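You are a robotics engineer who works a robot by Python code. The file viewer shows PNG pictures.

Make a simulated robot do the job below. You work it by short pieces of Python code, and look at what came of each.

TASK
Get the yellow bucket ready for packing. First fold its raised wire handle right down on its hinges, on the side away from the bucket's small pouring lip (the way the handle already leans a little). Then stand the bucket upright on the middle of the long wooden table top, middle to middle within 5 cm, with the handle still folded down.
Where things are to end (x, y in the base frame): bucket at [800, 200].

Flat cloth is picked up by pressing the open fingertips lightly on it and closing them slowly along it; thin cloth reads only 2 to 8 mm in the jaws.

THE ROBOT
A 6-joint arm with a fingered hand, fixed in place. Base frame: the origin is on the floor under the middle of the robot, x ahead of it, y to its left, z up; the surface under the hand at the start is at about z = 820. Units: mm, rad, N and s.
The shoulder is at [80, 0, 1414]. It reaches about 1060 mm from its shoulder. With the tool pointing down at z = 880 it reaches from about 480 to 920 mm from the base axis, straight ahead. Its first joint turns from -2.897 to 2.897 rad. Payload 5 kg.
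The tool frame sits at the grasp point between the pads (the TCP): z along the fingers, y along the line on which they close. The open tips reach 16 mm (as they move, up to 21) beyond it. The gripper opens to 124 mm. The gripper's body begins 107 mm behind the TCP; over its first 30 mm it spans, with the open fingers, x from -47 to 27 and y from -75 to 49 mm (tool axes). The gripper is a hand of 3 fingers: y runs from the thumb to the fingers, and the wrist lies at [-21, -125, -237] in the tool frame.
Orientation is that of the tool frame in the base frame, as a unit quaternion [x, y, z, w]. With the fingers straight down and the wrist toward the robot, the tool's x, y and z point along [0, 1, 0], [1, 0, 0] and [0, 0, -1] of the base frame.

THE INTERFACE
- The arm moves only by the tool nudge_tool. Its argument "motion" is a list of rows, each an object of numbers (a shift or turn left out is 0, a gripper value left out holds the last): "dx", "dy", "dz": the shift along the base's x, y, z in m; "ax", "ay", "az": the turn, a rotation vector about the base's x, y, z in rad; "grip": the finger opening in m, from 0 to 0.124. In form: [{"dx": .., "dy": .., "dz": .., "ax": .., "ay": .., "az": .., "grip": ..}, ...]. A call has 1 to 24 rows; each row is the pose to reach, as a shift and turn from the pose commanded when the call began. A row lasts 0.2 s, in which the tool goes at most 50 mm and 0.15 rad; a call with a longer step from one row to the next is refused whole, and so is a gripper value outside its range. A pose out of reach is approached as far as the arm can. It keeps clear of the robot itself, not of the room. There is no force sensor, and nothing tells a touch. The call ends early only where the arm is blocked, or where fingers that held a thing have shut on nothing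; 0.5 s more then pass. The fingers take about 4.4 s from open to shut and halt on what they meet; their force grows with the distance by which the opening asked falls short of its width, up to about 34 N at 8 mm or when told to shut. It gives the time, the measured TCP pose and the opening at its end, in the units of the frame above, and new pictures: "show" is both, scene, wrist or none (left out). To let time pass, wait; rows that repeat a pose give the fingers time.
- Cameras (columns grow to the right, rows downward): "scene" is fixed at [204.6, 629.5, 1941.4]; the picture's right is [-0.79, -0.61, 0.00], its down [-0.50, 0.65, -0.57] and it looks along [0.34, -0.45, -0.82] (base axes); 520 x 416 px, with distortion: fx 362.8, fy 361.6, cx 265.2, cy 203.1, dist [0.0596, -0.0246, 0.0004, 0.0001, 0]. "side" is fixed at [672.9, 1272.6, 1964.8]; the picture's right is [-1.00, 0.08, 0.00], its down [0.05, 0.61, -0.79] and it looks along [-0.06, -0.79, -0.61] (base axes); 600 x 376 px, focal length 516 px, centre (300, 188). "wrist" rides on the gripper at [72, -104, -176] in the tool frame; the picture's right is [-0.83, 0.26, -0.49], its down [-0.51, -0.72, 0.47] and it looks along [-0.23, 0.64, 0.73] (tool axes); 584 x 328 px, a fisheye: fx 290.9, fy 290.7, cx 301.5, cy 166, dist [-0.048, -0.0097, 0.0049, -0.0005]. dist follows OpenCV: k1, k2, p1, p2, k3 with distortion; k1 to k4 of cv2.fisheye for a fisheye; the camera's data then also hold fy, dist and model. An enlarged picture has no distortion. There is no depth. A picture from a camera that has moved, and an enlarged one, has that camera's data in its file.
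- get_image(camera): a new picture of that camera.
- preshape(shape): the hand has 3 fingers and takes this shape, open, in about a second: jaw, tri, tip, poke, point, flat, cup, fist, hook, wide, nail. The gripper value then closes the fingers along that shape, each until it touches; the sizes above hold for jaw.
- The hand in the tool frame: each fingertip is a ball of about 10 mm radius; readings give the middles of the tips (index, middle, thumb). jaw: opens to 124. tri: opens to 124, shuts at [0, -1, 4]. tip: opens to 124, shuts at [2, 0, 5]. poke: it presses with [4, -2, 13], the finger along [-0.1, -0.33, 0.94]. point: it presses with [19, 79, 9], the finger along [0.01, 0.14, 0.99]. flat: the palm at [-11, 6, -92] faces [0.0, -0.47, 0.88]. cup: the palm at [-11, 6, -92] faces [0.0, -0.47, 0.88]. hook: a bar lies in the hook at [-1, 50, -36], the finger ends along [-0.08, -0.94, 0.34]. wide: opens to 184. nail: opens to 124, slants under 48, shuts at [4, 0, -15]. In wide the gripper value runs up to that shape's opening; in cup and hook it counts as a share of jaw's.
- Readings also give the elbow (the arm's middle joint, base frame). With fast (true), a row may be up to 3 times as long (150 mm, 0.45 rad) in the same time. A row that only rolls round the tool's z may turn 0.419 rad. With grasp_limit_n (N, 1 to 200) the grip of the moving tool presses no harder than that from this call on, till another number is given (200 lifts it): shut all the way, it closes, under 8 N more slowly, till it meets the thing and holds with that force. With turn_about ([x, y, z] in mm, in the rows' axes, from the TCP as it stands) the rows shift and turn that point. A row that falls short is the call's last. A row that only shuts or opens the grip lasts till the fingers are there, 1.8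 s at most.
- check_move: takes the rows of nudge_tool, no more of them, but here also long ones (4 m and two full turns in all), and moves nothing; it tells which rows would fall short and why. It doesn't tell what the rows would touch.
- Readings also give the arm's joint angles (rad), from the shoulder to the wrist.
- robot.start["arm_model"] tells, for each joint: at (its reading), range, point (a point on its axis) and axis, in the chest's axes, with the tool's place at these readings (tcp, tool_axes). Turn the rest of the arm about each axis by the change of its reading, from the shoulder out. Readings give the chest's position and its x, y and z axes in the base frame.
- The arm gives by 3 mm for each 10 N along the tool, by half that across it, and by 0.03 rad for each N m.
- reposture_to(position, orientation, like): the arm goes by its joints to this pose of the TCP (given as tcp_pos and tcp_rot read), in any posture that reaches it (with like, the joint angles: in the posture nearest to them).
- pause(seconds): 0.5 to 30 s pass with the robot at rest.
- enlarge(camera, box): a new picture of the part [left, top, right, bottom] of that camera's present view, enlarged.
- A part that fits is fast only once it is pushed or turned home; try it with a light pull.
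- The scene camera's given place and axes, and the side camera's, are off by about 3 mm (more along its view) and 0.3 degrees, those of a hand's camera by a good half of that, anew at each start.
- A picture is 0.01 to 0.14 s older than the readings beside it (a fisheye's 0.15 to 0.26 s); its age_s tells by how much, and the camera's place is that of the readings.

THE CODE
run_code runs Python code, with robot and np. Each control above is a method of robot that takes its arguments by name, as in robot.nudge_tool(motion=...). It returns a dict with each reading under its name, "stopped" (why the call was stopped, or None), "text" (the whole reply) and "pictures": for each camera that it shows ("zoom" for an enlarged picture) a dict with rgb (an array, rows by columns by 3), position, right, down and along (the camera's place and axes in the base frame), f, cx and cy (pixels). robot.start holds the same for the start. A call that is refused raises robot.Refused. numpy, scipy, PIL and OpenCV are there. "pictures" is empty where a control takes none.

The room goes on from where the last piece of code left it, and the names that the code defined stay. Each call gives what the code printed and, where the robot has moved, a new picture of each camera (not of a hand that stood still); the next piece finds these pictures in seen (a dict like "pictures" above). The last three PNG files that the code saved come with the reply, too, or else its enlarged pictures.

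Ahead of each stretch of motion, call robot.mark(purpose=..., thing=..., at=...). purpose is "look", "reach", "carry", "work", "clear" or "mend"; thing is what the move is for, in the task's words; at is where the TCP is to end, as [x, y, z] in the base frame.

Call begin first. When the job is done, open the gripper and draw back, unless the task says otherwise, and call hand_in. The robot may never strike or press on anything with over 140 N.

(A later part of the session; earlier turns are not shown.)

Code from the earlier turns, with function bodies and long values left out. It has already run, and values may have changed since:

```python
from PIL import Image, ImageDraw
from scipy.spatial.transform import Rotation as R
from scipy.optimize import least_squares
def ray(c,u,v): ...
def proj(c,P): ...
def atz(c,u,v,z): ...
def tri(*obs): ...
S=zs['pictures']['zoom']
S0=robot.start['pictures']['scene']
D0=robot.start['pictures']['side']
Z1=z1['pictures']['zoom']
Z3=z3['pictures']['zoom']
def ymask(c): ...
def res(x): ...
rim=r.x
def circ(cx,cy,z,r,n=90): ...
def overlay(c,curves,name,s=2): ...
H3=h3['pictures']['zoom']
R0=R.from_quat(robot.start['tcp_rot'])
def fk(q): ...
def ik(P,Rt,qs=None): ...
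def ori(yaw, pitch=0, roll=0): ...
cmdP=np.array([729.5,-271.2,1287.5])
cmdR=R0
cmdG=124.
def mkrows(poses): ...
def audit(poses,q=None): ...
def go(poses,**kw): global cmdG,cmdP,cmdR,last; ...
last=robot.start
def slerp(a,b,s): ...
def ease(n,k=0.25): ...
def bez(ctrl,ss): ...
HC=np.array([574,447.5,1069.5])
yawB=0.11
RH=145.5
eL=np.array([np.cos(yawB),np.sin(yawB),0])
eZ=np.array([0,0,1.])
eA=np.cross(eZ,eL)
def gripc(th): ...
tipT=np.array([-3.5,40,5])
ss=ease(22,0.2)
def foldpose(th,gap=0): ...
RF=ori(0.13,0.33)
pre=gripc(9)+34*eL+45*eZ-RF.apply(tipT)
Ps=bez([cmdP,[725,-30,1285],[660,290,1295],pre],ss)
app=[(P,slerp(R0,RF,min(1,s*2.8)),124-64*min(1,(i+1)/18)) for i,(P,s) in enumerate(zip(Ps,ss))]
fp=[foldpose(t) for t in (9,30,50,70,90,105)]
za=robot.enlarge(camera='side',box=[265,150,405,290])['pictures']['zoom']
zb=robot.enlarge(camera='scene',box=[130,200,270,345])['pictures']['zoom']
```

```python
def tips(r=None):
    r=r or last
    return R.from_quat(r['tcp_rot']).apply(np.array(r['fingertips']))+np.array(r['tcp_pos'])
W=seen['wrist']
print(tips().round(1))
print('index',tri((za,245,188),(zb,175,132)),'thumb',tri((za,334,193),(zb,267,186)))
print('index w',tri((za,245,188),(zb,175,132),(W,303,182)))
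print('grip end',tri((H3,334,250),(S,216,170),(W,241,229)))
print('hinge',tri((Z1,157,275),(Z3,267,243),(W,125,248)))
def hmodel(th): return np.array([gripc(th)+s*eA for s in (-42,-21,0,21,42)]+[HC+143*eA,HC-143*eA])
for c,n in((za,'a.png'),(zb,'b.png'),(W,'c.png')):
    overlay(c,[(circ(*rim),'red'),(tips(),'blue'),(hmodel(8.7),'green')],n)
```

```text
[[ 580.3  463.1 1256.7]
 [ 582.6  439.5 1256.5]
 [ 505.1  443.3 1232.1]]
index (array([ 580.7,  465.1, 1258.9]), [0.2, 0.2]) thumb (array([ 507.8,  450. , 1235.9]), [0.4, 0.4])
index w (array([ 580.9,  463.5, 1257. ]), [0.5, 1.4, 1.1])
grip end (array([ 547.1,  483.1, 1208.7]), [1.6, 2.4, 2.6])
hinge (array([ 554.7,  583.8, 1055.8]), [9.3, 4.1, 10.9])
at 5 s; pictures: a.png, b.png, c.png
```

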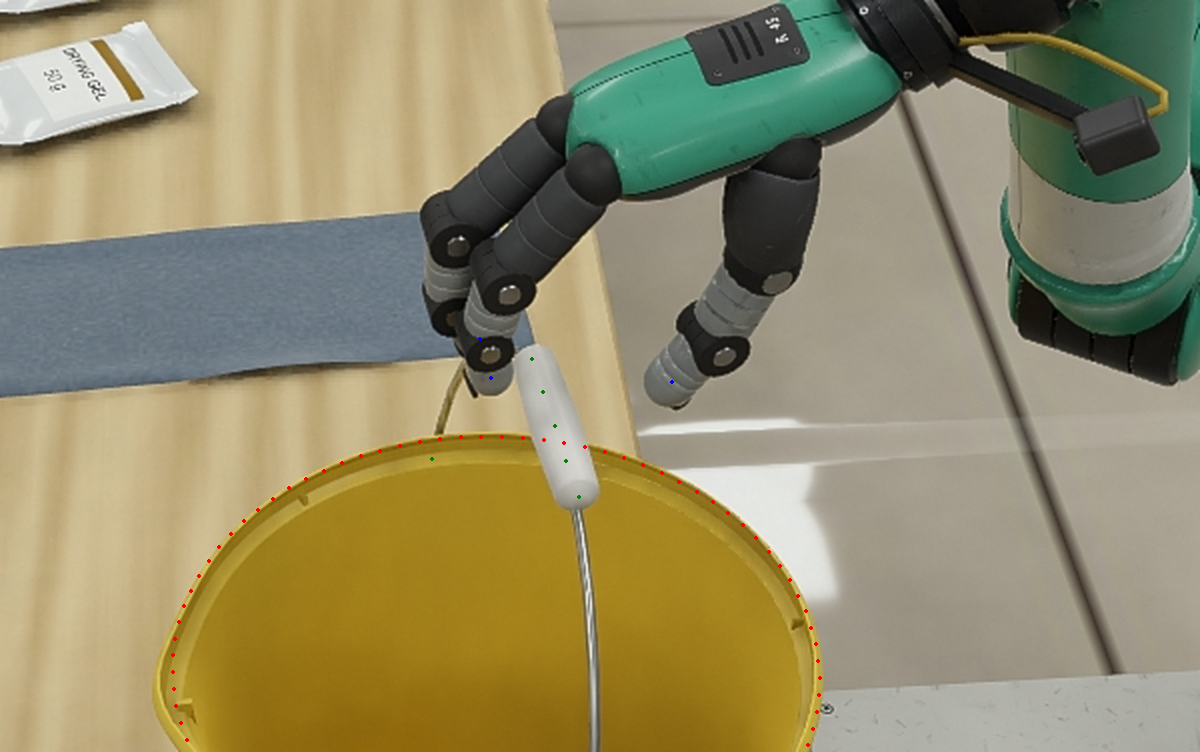

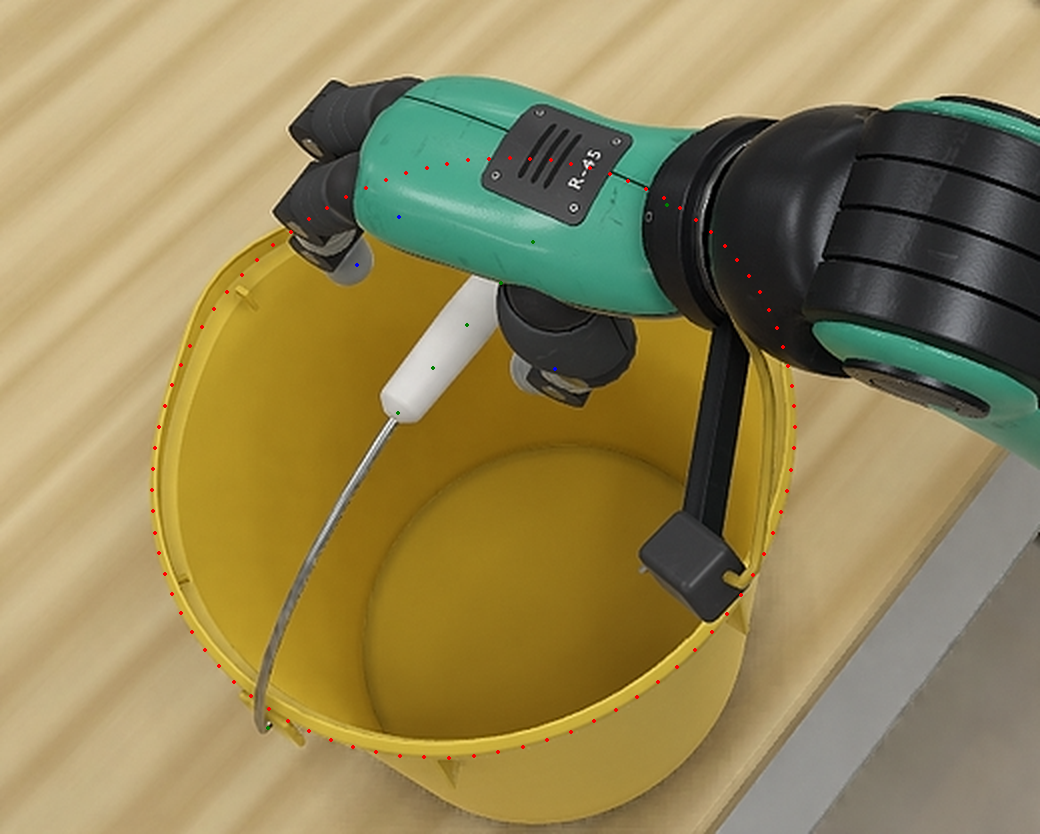

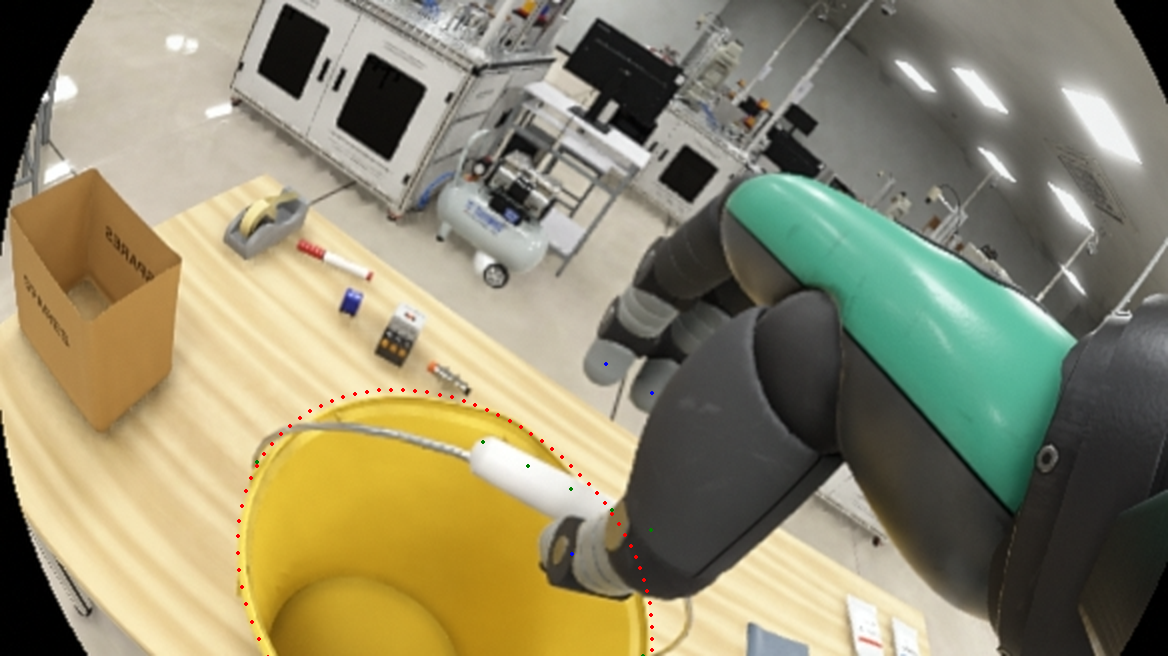

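```python
HCv=HC.copy()            # as the fixed cameras see it
HC=np.array([573.5,445.5,1064.5])
off=np.array(last['tcp_pos'])-cmdP
tipT=np.array([-2.7,39,4.6])
def foldpose(th,gap=0):
    n=np.radians(min(90,30+(th-9)*60/76))
    return (gripc(th)+(21+gap)*(np.cos(n)*eL+np.sin(n)*eZ)-RF.apply(tipT)-off,RF,60)
c0=foldpose(9,2)[0]
lead=bez([cmdP,c0+np.array([10,1,8]),c0],[0.2,0.5,0.78,1.0])
ths=9+np.cumsum([2.5,3,3.5,4,4,4,4,4,4,4,4,4,4,4,3.5,2.5])
poses=[(P,RF,60) for P in lead]+[foldpose(t) for t in ths]
print(ths[-1],robot.check_move(motion=mkrows(poses))['text'])
robot.mark(purpose='work',thing='wire handle of the yellow bucket',at=[float(x) for x in poses[-1][0]])
go(poses)
def look():
    global za,zb
    za=robot.enlarge(camera='side',box=[245,215,445,340])['pictures']['zoom']
    zb=robot.enlarge(camera='scene',box=[130,220,290,350])['pictures']['zoom']
look();print(tips().round(1))
```

```text
68.0 every row is in reach
fingertips at the last pose, as now bent (base frame): [[446.0, 441.0, 1141.0], [448.0, 418.0, 1141.0], [370.0, 423.0, 1117.0]]
t: 9.3
tcp_pos: [408.2, 429.0, 1133.5]
tcp_rot: [0.652, 0.74, 0.124, 0.109]
gripper_width: 60.1
shape: jaw
fingertips: [[9.2, 39.4, 4.6], [-14.5, 38.7, 4.6], [-1.0, -41.5, 2.9]]
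joint angles: [-1.229, 0.325, 0.0, 2.232, -0.871, -1.833, 0.536]
elbow: [137.4, 158.8, 1032.5]
joints allow a turn about the tool's z of: [0.349, -1.571]
chest position: [0.4, 0.1, 1413.8]
chest axes: [[1.0, 0.0, 0.0], [0.0, 1.0, -0.0001], [0.0, 0.0001, 1.0]]
cmd [ 408.4  426.9 1132.8] stopped None
[[ 445.5  443.  1142. ]
 [ 447.8  419.4 1141.7]
 [ 370.3  423.2 1117.2]]
at 9 s; pictures: scene, wrist, side, 022_zoom.png, 023_zoom.png
```

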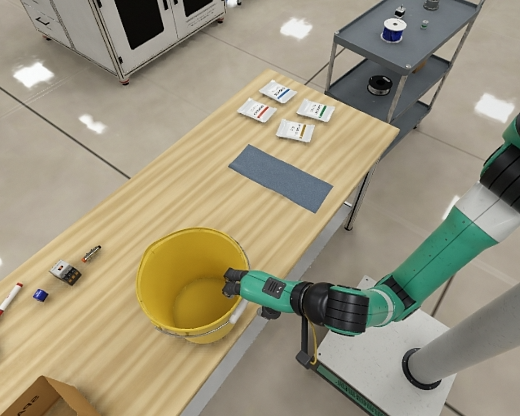

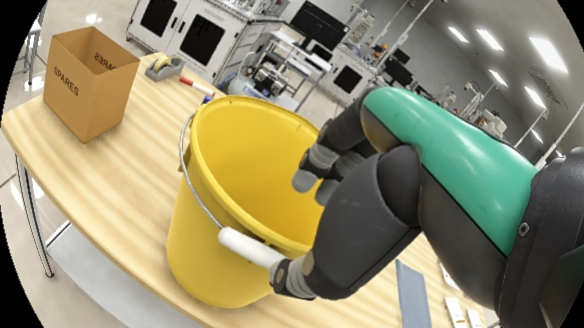

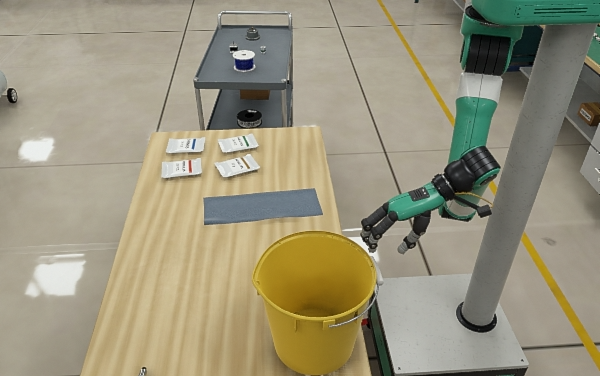

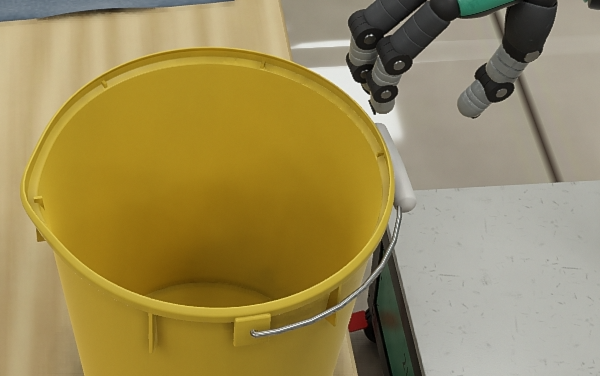

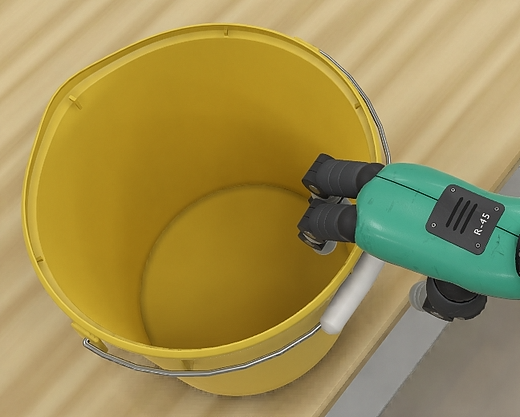

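```python
W=seen['wrist']
P,e=tri((za,407,203),(zb,329,326));print(P,e)
d=P-HCv;print('angle',np.degrees(np.arctan2(-d@eL,d[2])),np.hypot(d@eL,d[2]))
P,e=tri((za,407,203),(zb,329,326),(W,224,236));print(P,e)
d=P-HC;print('angle',np.degrees(np.arctan2(-d@eL,d[2])),np.hypot(d@eL,d[2]))
zw=robot.enlarge(camera='wrist',box=[150,80,350,310])['pictures']['zoom']
for c,n,o in((za,'a.png',HCv-HC),(zb,'b.png',HCv-HC),(zw,'c.png',np.zeros(3))):
    overlay(c,[(circ(*rim)+o-(HCv-HC),'red'),(hmodel(90)+o,'green'),(hmodel(100)+o,'blue')],n)
```

```text
[ 425.1  472.7 1064.5] [1.1, 1.1]
angle 91.9717592754511 145.3196925250713
[ 424.2  470.  1058.6] [1.8, 3.3, 2.5]
angle 92.3187494822956 145.82747929967786
at 9 s; pictures: a.png, b.png, c.png
```

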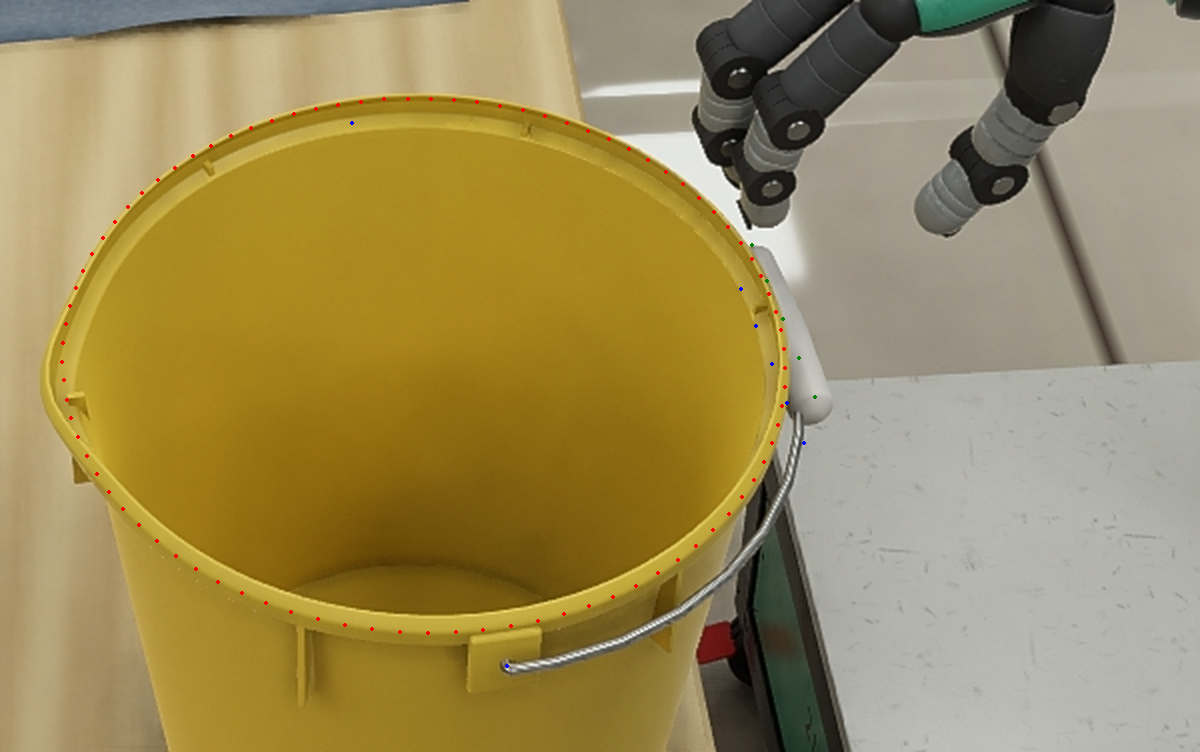

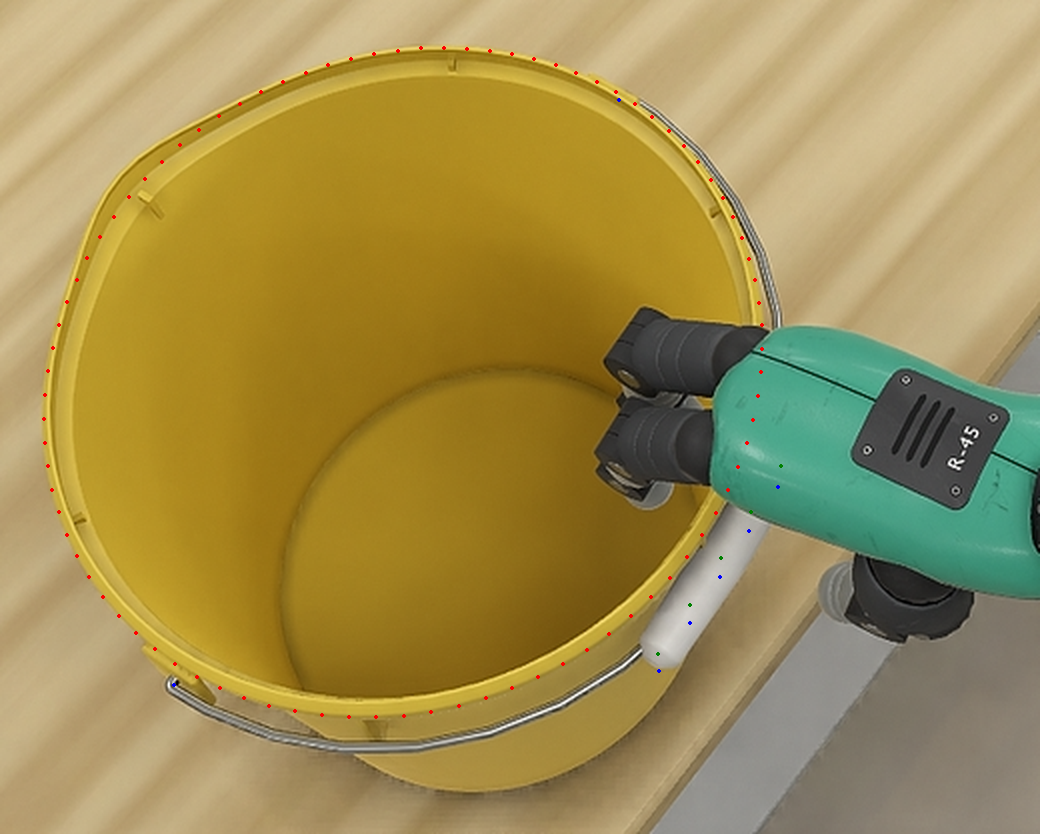

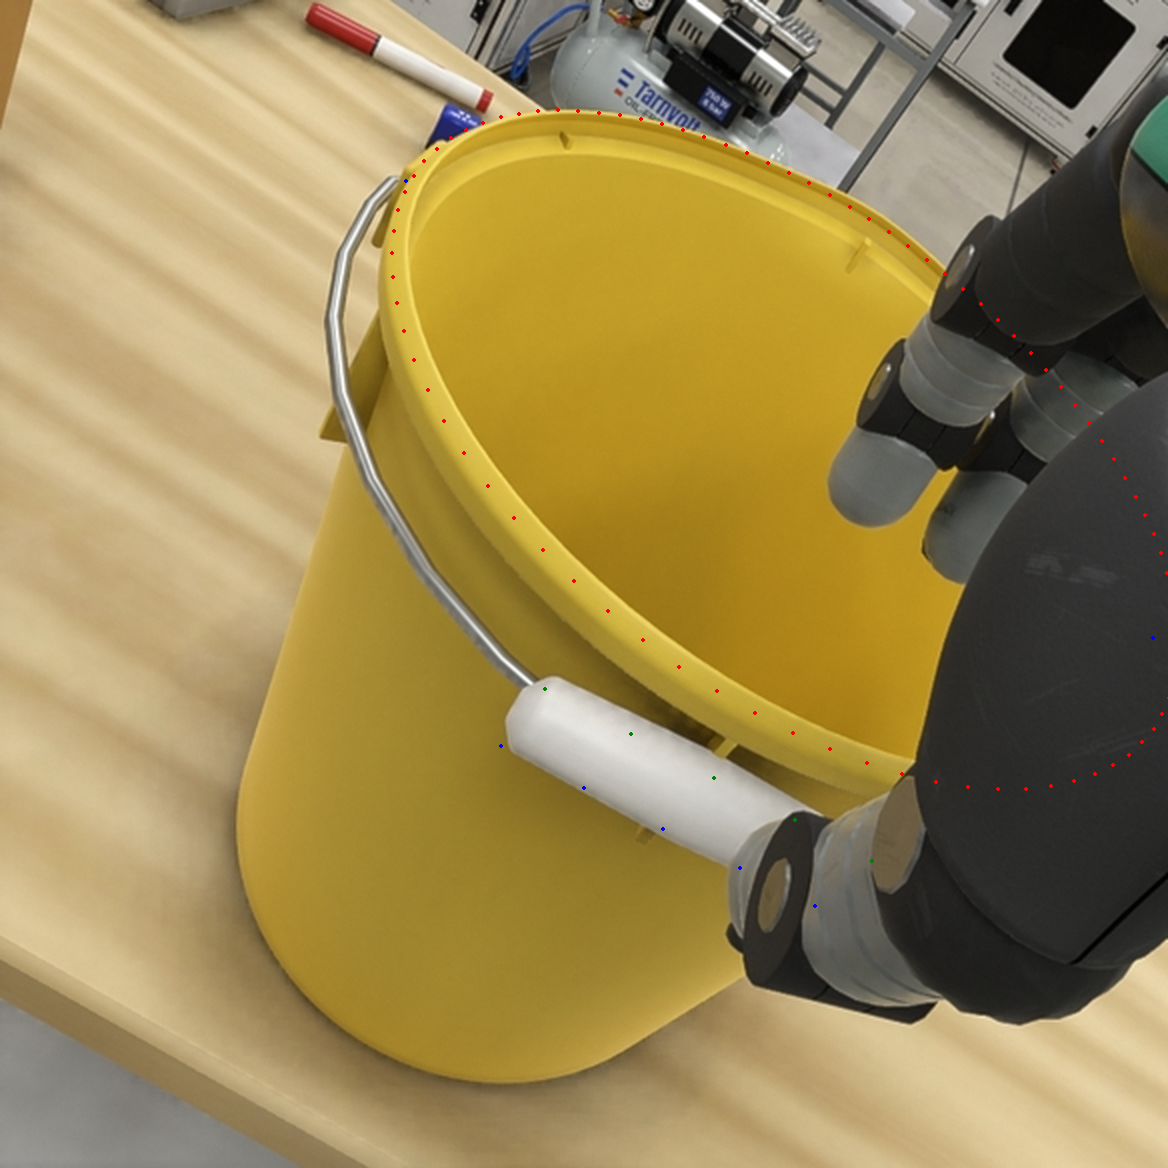

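```python
zh=robot.enlarge(camera='side',box=[335,170,475,260])['pictures']['zoom']
Rc=R.from_quat(last['tcp_rot']);Pc=np.array(last['tcp_pos'])
im=Image.fromarray(zh['rgb']).resize((1200,752),Image.LANCZOS);d=ImageDraw.Draw(im)
for y in range(-80,81,20):
    p=(proj(zh,Rc.apply([[9,y,-140],[9,y,20]])+Pc)+.5)*2;d.line([*p[0],*p[1]],fill=(255,0,0));d.text(tuple(p[1]),str(y),fill=(255,0,0))
for z in range(-140,21,20):
    p=(proj(zh,Rc.apply([[9,-80,z],[9,80,z]])+Pc)+.5)*2;d.line([*p[0],*p[1]],fill=(0,0,255));d.text(tuple(p[0]),str(z),fill=(0,0,255))
im.save('a.png')
Image.fromarray(zh['rgb']).resize((1200,752),Image.LANCZOS).save('b.png')
overlay(za,[(circ(574,447.5,z,r,200),c) for z,r,c in((1075,127,'red'),(1000,120,'blue'),(1092,135,'green'))],'c.png')
```

```text
at 9 s; pictures: a.png, b.png, c.png
```

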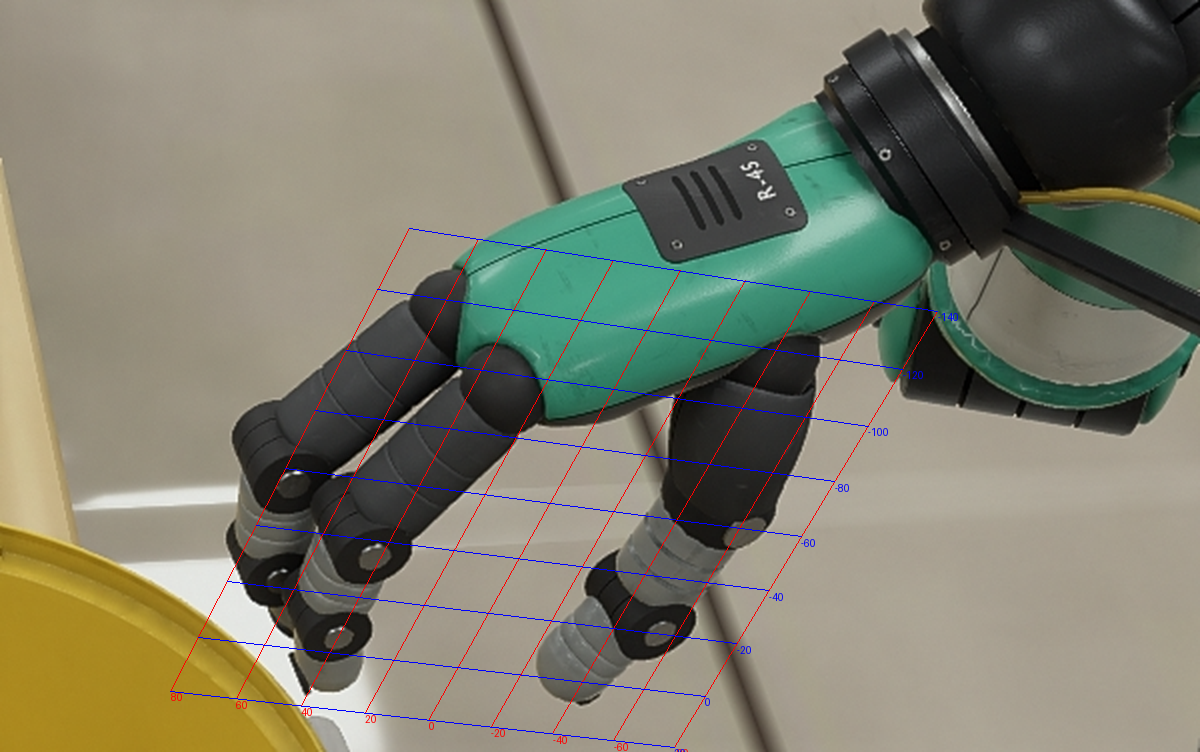

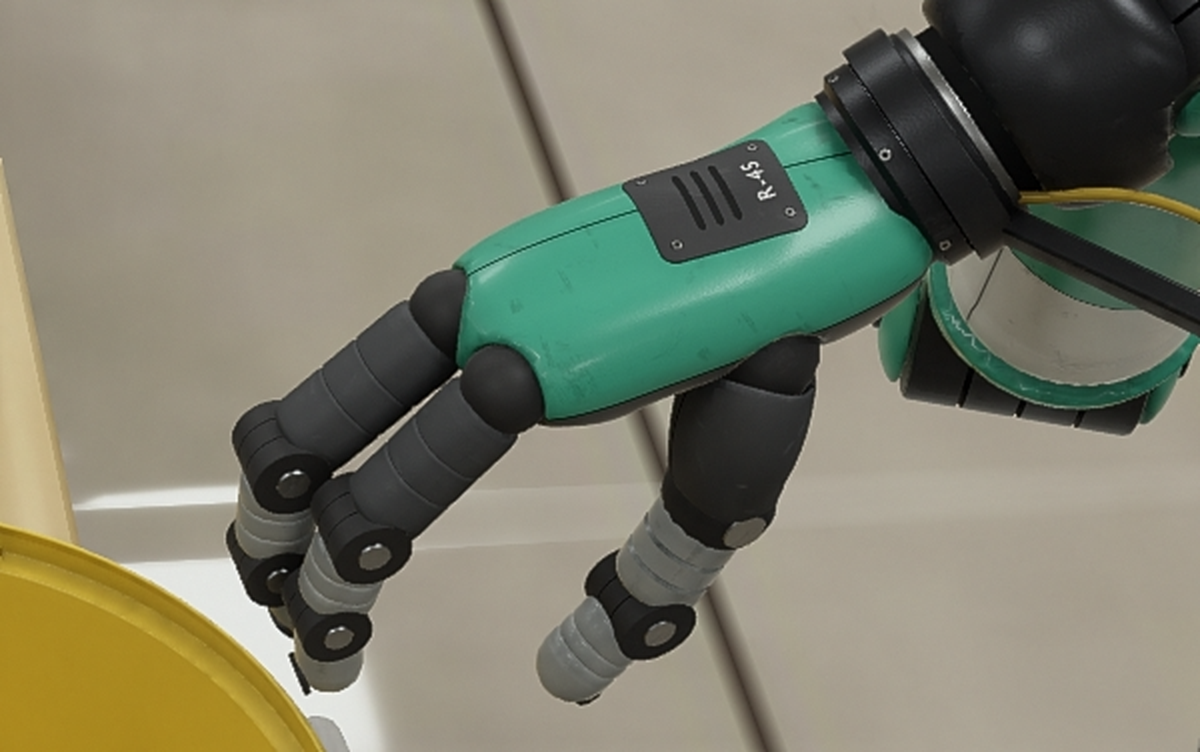

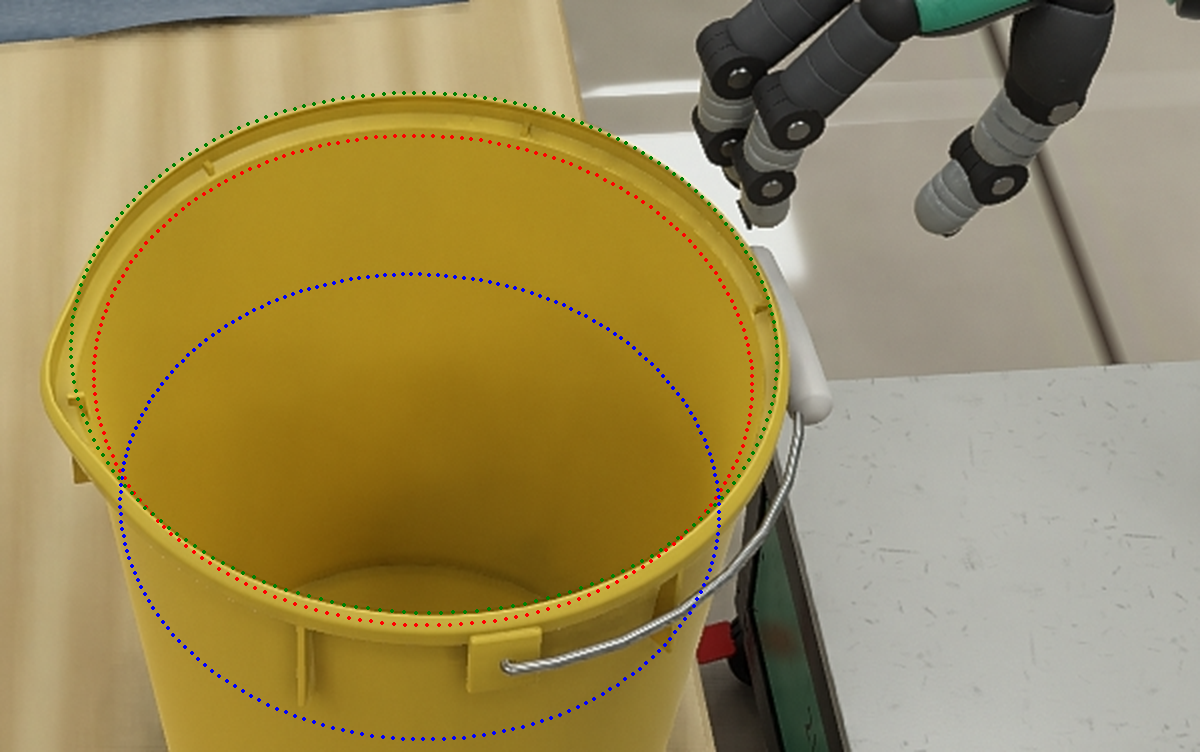

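```python
BC=np.array([573,445.5,0])
RG_=ori(yawB,0.46)
def rz(r,z,Rt=RG_): return BC-r*eL+z*eZ-Rt.apply([-2,0,4])
G=rz(119.5,1007)
s2=ease(9,0.3)
Ps=bez([cmdP,rz(135,1135),rz(146,1065),G],s2)
ins=[(P,slerp(RF,RG_,min(1,s*1.6)),60) for P,s in zip(Ps,s2)]
audit(ins)
ft=np.array(last['fingertips'])
for P,Rt,g in ins:
    T=Rt.apply(ft)+P;print([(round(-(t-BC)@eL),round(t[2])) for t in T])
TG=G+np.array([800,200,0])-BC
print(robot.check_move(motion=mkrows(ins+[(G+40*eZ,RG_,60),((G+TG)/2+40*eZ,RG_,60),(TG+40*eZ,RG_,60),(TG,RG_,60)]))['text'])
for P in (G,G+40*eZ,(G+TG)/2+40*eZ,TG):
    q,e,m=ik(P,RG_,last['joint angles']);print(q,m,fk(q)[2][[3,5]].round())
print('column',tri((S0,421,368),(D0,476,316)))
```

```text
[ 412.  428. 1133.] 60 step 4.0 0.006 [-1.22  0.32  0.    2.23 -0.86 -1.82  0.53] err 0.0 margin 0.19
[ 422.  430. 1127.] 60 step 11.6 0.018 [-1.21  0.31  0.    2.21 -0.86 -1.78  0.55] err 0.0 margin 0.23
[ 429.  431. 1108.] 60 step 19.9 0.031 [-1.2   0.26  0.    2.18 -0.87 -1.71  0.61] err 0.0 margin 0.3
[ 433.  432. 1087.] 60 step 21.6 0.033 [-1.21  0.22  0.    2.15 -0.89 -1.64  0.67] err 0.0 margin 0.37
[ 436.  432. 1066.] 60 step 21.6 0.033 [-1.22  0.17  0.    2.12 -0.92 -1.57  0.74] err 0.0 margin 0.44
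[ 441.  433. 1045.] 60 step 21.6 0.01 [-1.21  0.14  0.    2.08 -0.92 -1.52  0.79] err 0.0 margin 0.48
[ 446.  434. 1025.] 60 step 20.0 0.0 [-1.2   0.13  0.    2.05 -0.92 -1.48  0.82] err 0.0 margin 0.52
[ 451.  434. 1014.] 60 step 12.0 0.0 [-1.19  0.12  0.    2.02 -0.91 -1.46  0.84] err 0.0 margin 0.54
[ 452.  434. 1011.] 60 step 4.0 0.0 [-1.18  0.12  0.    2.01 -0.91 -1.45  0.85] err 0.0 margin 0.55
[(123, 1142), (123, 1142), (200, 1117)]
[(113, 1136), (114, 1136), (190, 1110)]
[(107, 1119), (107, 1119), (182, 1090)]
[(103, 1099), (104, 1099), (178, 1068)]
[(100, 1079), (101, 1078), (174, 1045)]
[(96, 1058), (96, 1058), (169, 1024)]
[(90, 1039), (91, 1039), (163, 1004)]
[(86, 1028), (86, 1027), (159, 993)]
[(84, 1024), (85, 1024), (157, 990)]
every row is in reach
fingertips at the last pose, as now bent (base frame): [[716.0, 202.0, 1024.0], [717.0, 179.0, 1024.0], [644.0, 185.0, 990.0]]
[-1.184  0.115  0.     2.015 -0.914 -1.447  0.85 ] 0.5508384522631449 [[ 113.   81. 1006.]
 [ 239.  389. 1168.]]
[-1.184  0.164  0.     2.076 -0.906 -1.515  0.763] 0.4899989644675542 [[ 121.   99. 1011.]
 [ 239.  389. 1208.]]
[-0.775  0.078  0.     2.185 -0.607 -1.313  0.514] 0.38049827607777775 [[ 132.   50. 1003.]
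 [ 352.  266. 1208.]]
[-0.357  0.095  0.     2.04  -0.254 -1.056  0.24 ] 0.5260745984771096 [[ 154.   28. 1005.]
 [ 466.  144. 1168.]]
column (array([-122.1,    8.2,  313.7]), [4.0, 4.0])
at 9 s; pictures: scene, wrist, side
```

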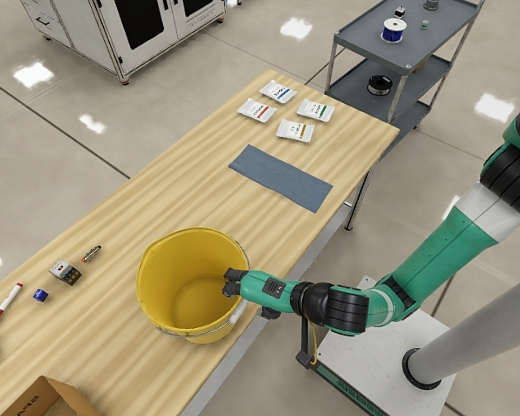

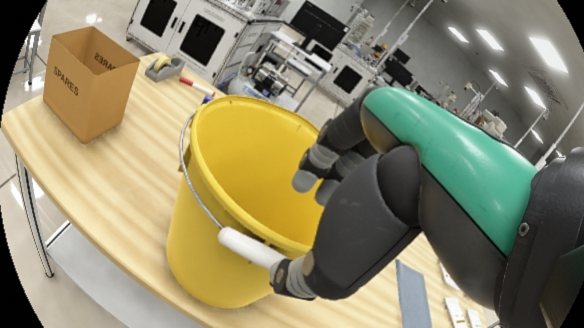

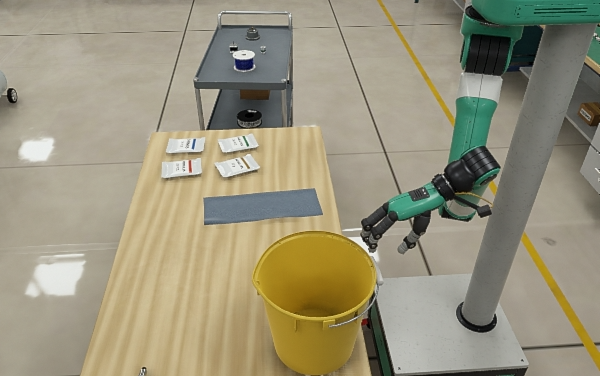

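```python
off=np.array([-0.5,2,0])
G=rz(119.5,1007)-off
s2=ease(10,0.3)
Ps=bez([cmdP,rz(137,1135)-off,rz(149,1065)-off,G],s2)
ins=[(P,slerp(RF,RG_,min(1,s*1.6)),60) for P,s in zip(Ps,s2)]
robot.mark(purpose='reach',thing='yellow bucket',at=[float(x) for x in G])
go(ins)
look();print(tips().round(1))
zw=robot.enlarge(camera='wrist',box=[200,50,460,320])['pictures']['zoom']
```

```text
t: 11.7
tcp_pos: [453.9, 432.0, 1011.0]
tcp_rot: [0.65, 0.726, 0.168, 0.152]
gripper_width: 60.1
shape: jaw
fingertips: [[9.2, 39.4, 4.6], [-14.5, 38.7, 4.6], [-1.0, -41.5, 2.9]]
joint angles: [-1.18, 0.113, 0.0, 2.018, -0.909, -1.447, 0.846]
elbow: [113.5, 80.6, 1004.3]
joints allow a turn about the tool's z of: [0.873, -2.269]
chest position: [0.4, 0.1, 1413.8]
chest axes: [[1.0, 0.0, 0.0], [0.0, 1.0, -0.0001], [0.0, 0.0001, 1.0]]
cmd [ 452.7  432.2 1010.6] stopped None
[[ 490.1  445.3 1024.2]
 [ 492.   421.6 1024. ]
 [ 418.3  427.   990.1]]
at 12 s; pictures: scene, wrist, side, 030_zoom.png, 031_zoom.png, 032_zoom.png
```

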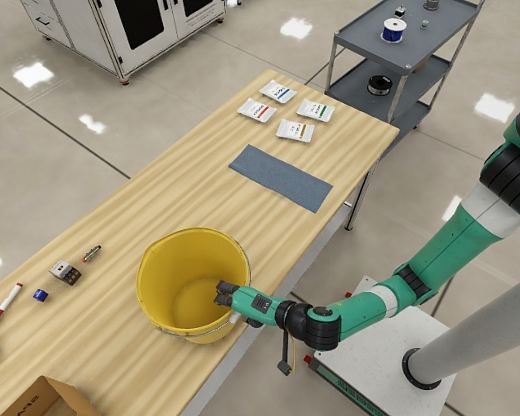

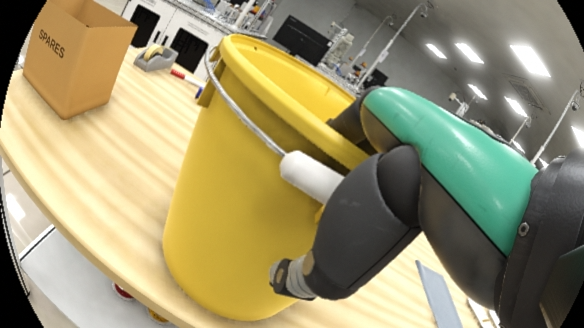

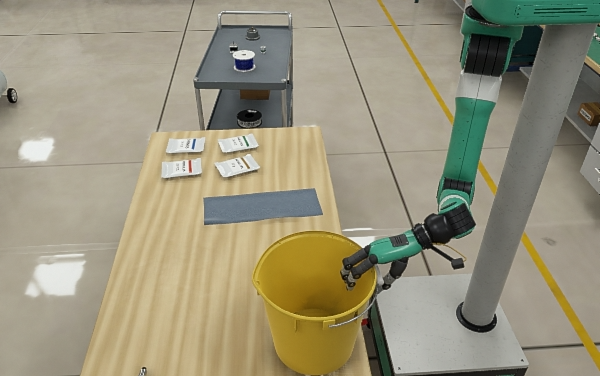

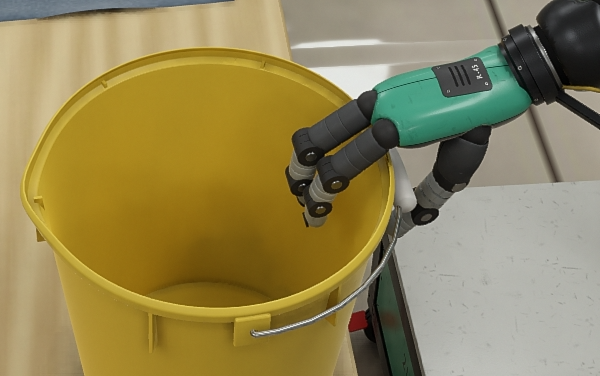

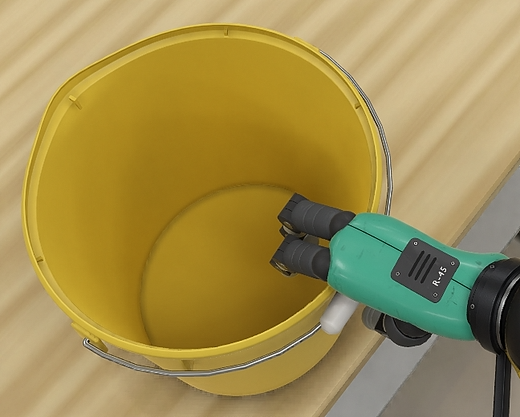

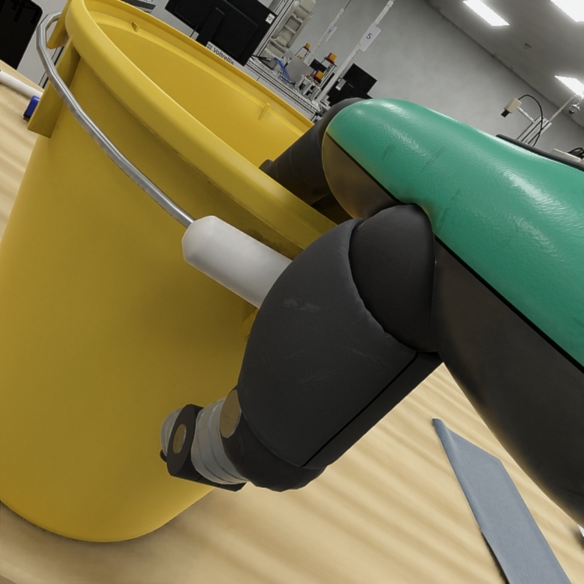

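```python
go([(G,RG_,0),(G,RG_,0),(G,RG_,0)])
look();print(tips().round(1))
```

```text
t: 15.5
tcp_pos: [453.8, 432.3, 1010.9]
tcp_rot: [0.651, 0.727, 0.165, 0.147]
gripper_width: 0.3
shape: jaw
fingertips: [[7.3, 3.9, 3.4], [-15.8, 6.7, 3.9], [-1.5, -12.3, 3.1]]
joint angles: [-1.176, 0.119, 0.0, 2.019, -0.897, -1.456, 0.84]
elbow: [111.4, 81.6, 1008.4]
joints allow a turn about the tool's z of: [0.873, -2.269]
chest position: [0.5, 0.2, 1413.8]
chest axes: [[1.0, 0.0, -0.0001], [0.0, 1.0, -0.0001], [0.0001, 0.0001, 1.0]]
cmd [ 452.7  432.2 1010.6] stopped None
[[ 457.9  440.1 1009.5]
 [ 463.2  417.4 1010.2]
 [ 444.3  429.7 1002.8]]
at 16 s; pictures: scene, wrist, side, 035_zoom.png, 036_zoom.png
```

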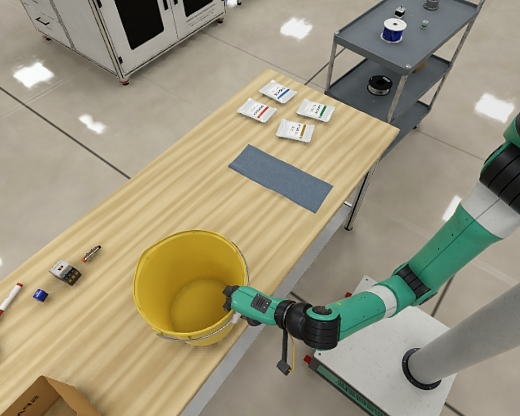

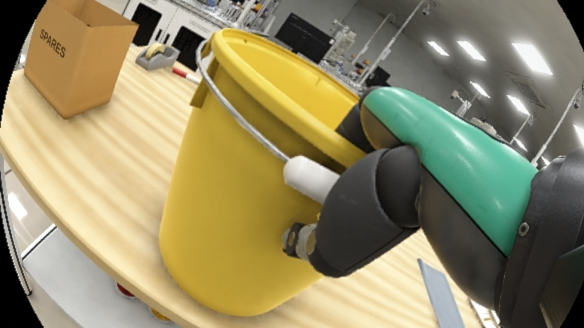

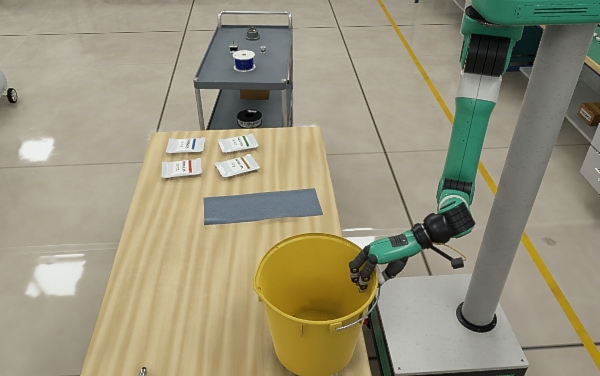

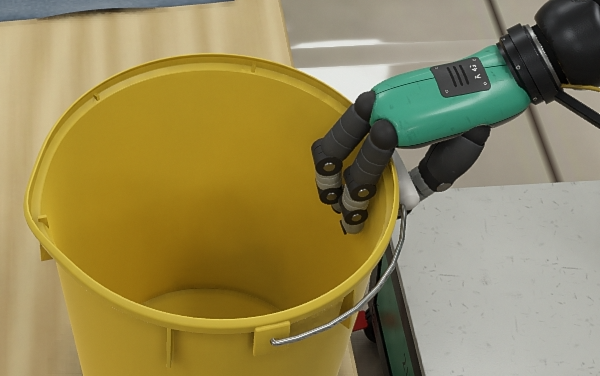

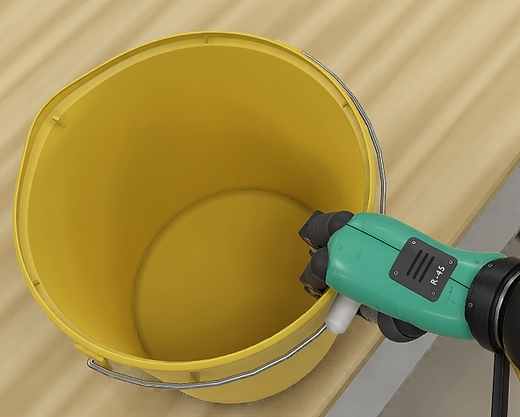

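```python
dT=np.array([800,200,0])-np.array([571,460,0])
robot.mark(purpose='carry',thing='yellow bucket',at=[float(x) for x in G+dT])
u=dT/np.linalg.norm(dT)
Ps=bez([cmdP,cmdP+30*eZ,cmdP+42*eZ+12*u],ease(7,0.3))
go([(P,RG_,0) for P in Ps])
look();print(tips().round(1))
```

```text
t: 17.4
tcp_pos: [462.6, 424.8, 1053.2]
tcp_rot: [0.65, 0.726, 0.168, 0.151]
gripper_width: 0.0
shape: jaw
fingertips: [[7.3, 3.9, 3.4], [-15.8, 6.7, 3.9], [-1.5, -12.3, 3.1]]
joint angles: [-1.154, 0.159, 0.0, 2.096, -0.881, -1.506, 0.735]
elbow: [123.2, 92.5, 1009.5]
joints allow a turn about the tool's z of: [0.873, -2.094]
chest position: [0.5, 0.2, 1413.8]
chest axes: [[1.0, 0.0, -0.0001], [0.0, 1.0, -0.0002], [0.0001, 0.0002, 1.0]]
cmd [ 460.7  423.2 1052.6] stopped None
[[ 466.8  432.6 1051.9]
 [ 472.   409.9 1052.7]
 [ 453.1  422.2 1045. ]]
at 17 s; pictures: scene, wrist, side, 039_zoom.png, 040_zoom.png
```

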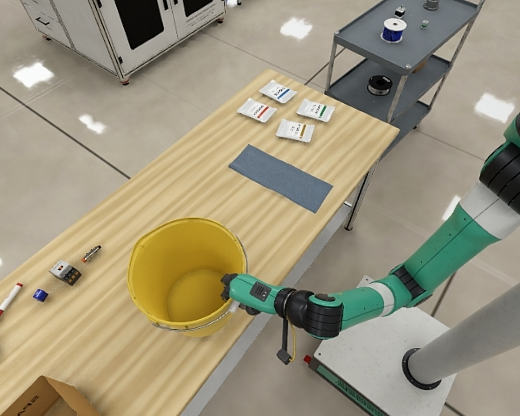

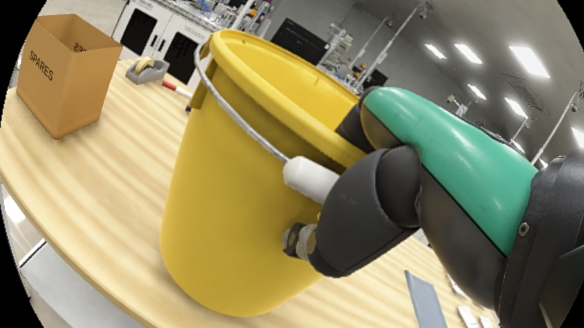

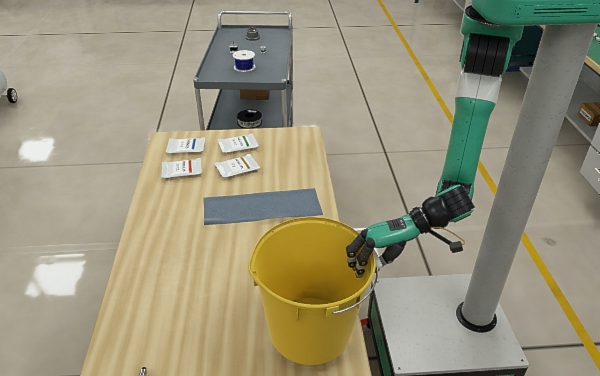

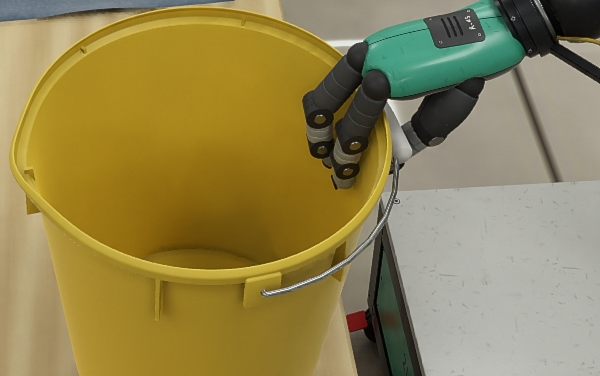

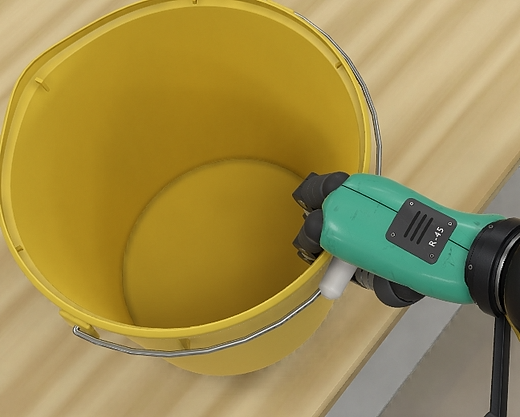

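```python
f0=[((41,201),(77,102)),((105,84),(227,32)),((264,65),(357,106)),((253,333),(86,343)),((407,203),(329,326))]
f1=[((30,174),(42,83)),((83,49),(196,3)),((243,22),(343,69)),((264,293),(76,330)),((403,152),(329,291))]
M=np.array([tri((za,*a),(zb,*b))[0] for a,b in f0]);print(M)
B0=np.array([574,447.5,824])
def fitpose(f1,ca,cb):
    def f(x):
        Q=R.from_rotvec(x[3:]).apply(M-B0)+B0+x[:3];o=[]
        for q,(a,b) in zip(Q,f1):
            if a is not None:o+=list(proj(ca,q)[0]-a)
            if b is not None:o+=list(proj(cb,q)[0]-b)
        return o
    s=least_squares(f,np.zeros(6));print(s.x,np.degrees(s.x[3:]),np.std(s.fun));return s.x
x=fitpose(f1,za,zb)
Rb=R.from_rotvec(x[3:]);print('axis',Rb.apply(eZ))
zc=robot.enlarge(camera='side',box=[230,200,400,376])['pictures']['zoom']
zd2=robot.enlarge(camera='scene',box=[115,205,265,355])['pictures']['zoom']
tf=lambda C:Rb.apply(C-B0)+B0+x[:3]
for c,n in((zc,'a.png'),(zd2,'b.png')):
    overlay(c,[(tf(circ(*rim)),'red'),(tf(circ(574,447.5,826,100)),'blue')],n)
```

```text
[[ 705.3  461.  1076.6]
 [ 651.1  339.2 1079.9]
 [ 518.1  326.6 1080.8]
 [ 558.1  590.3 1069.7]
 [ 425.1  472.7 1064.5]]
[ 9.104  0.9   45.242 -0.006 -0.009  0.089] [-0.334 -0.517  5.09 ] 1.4848659692404085
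axis [-0.009  0.005  1.   ]
at 17 s; pictures: a.png, b.png
```

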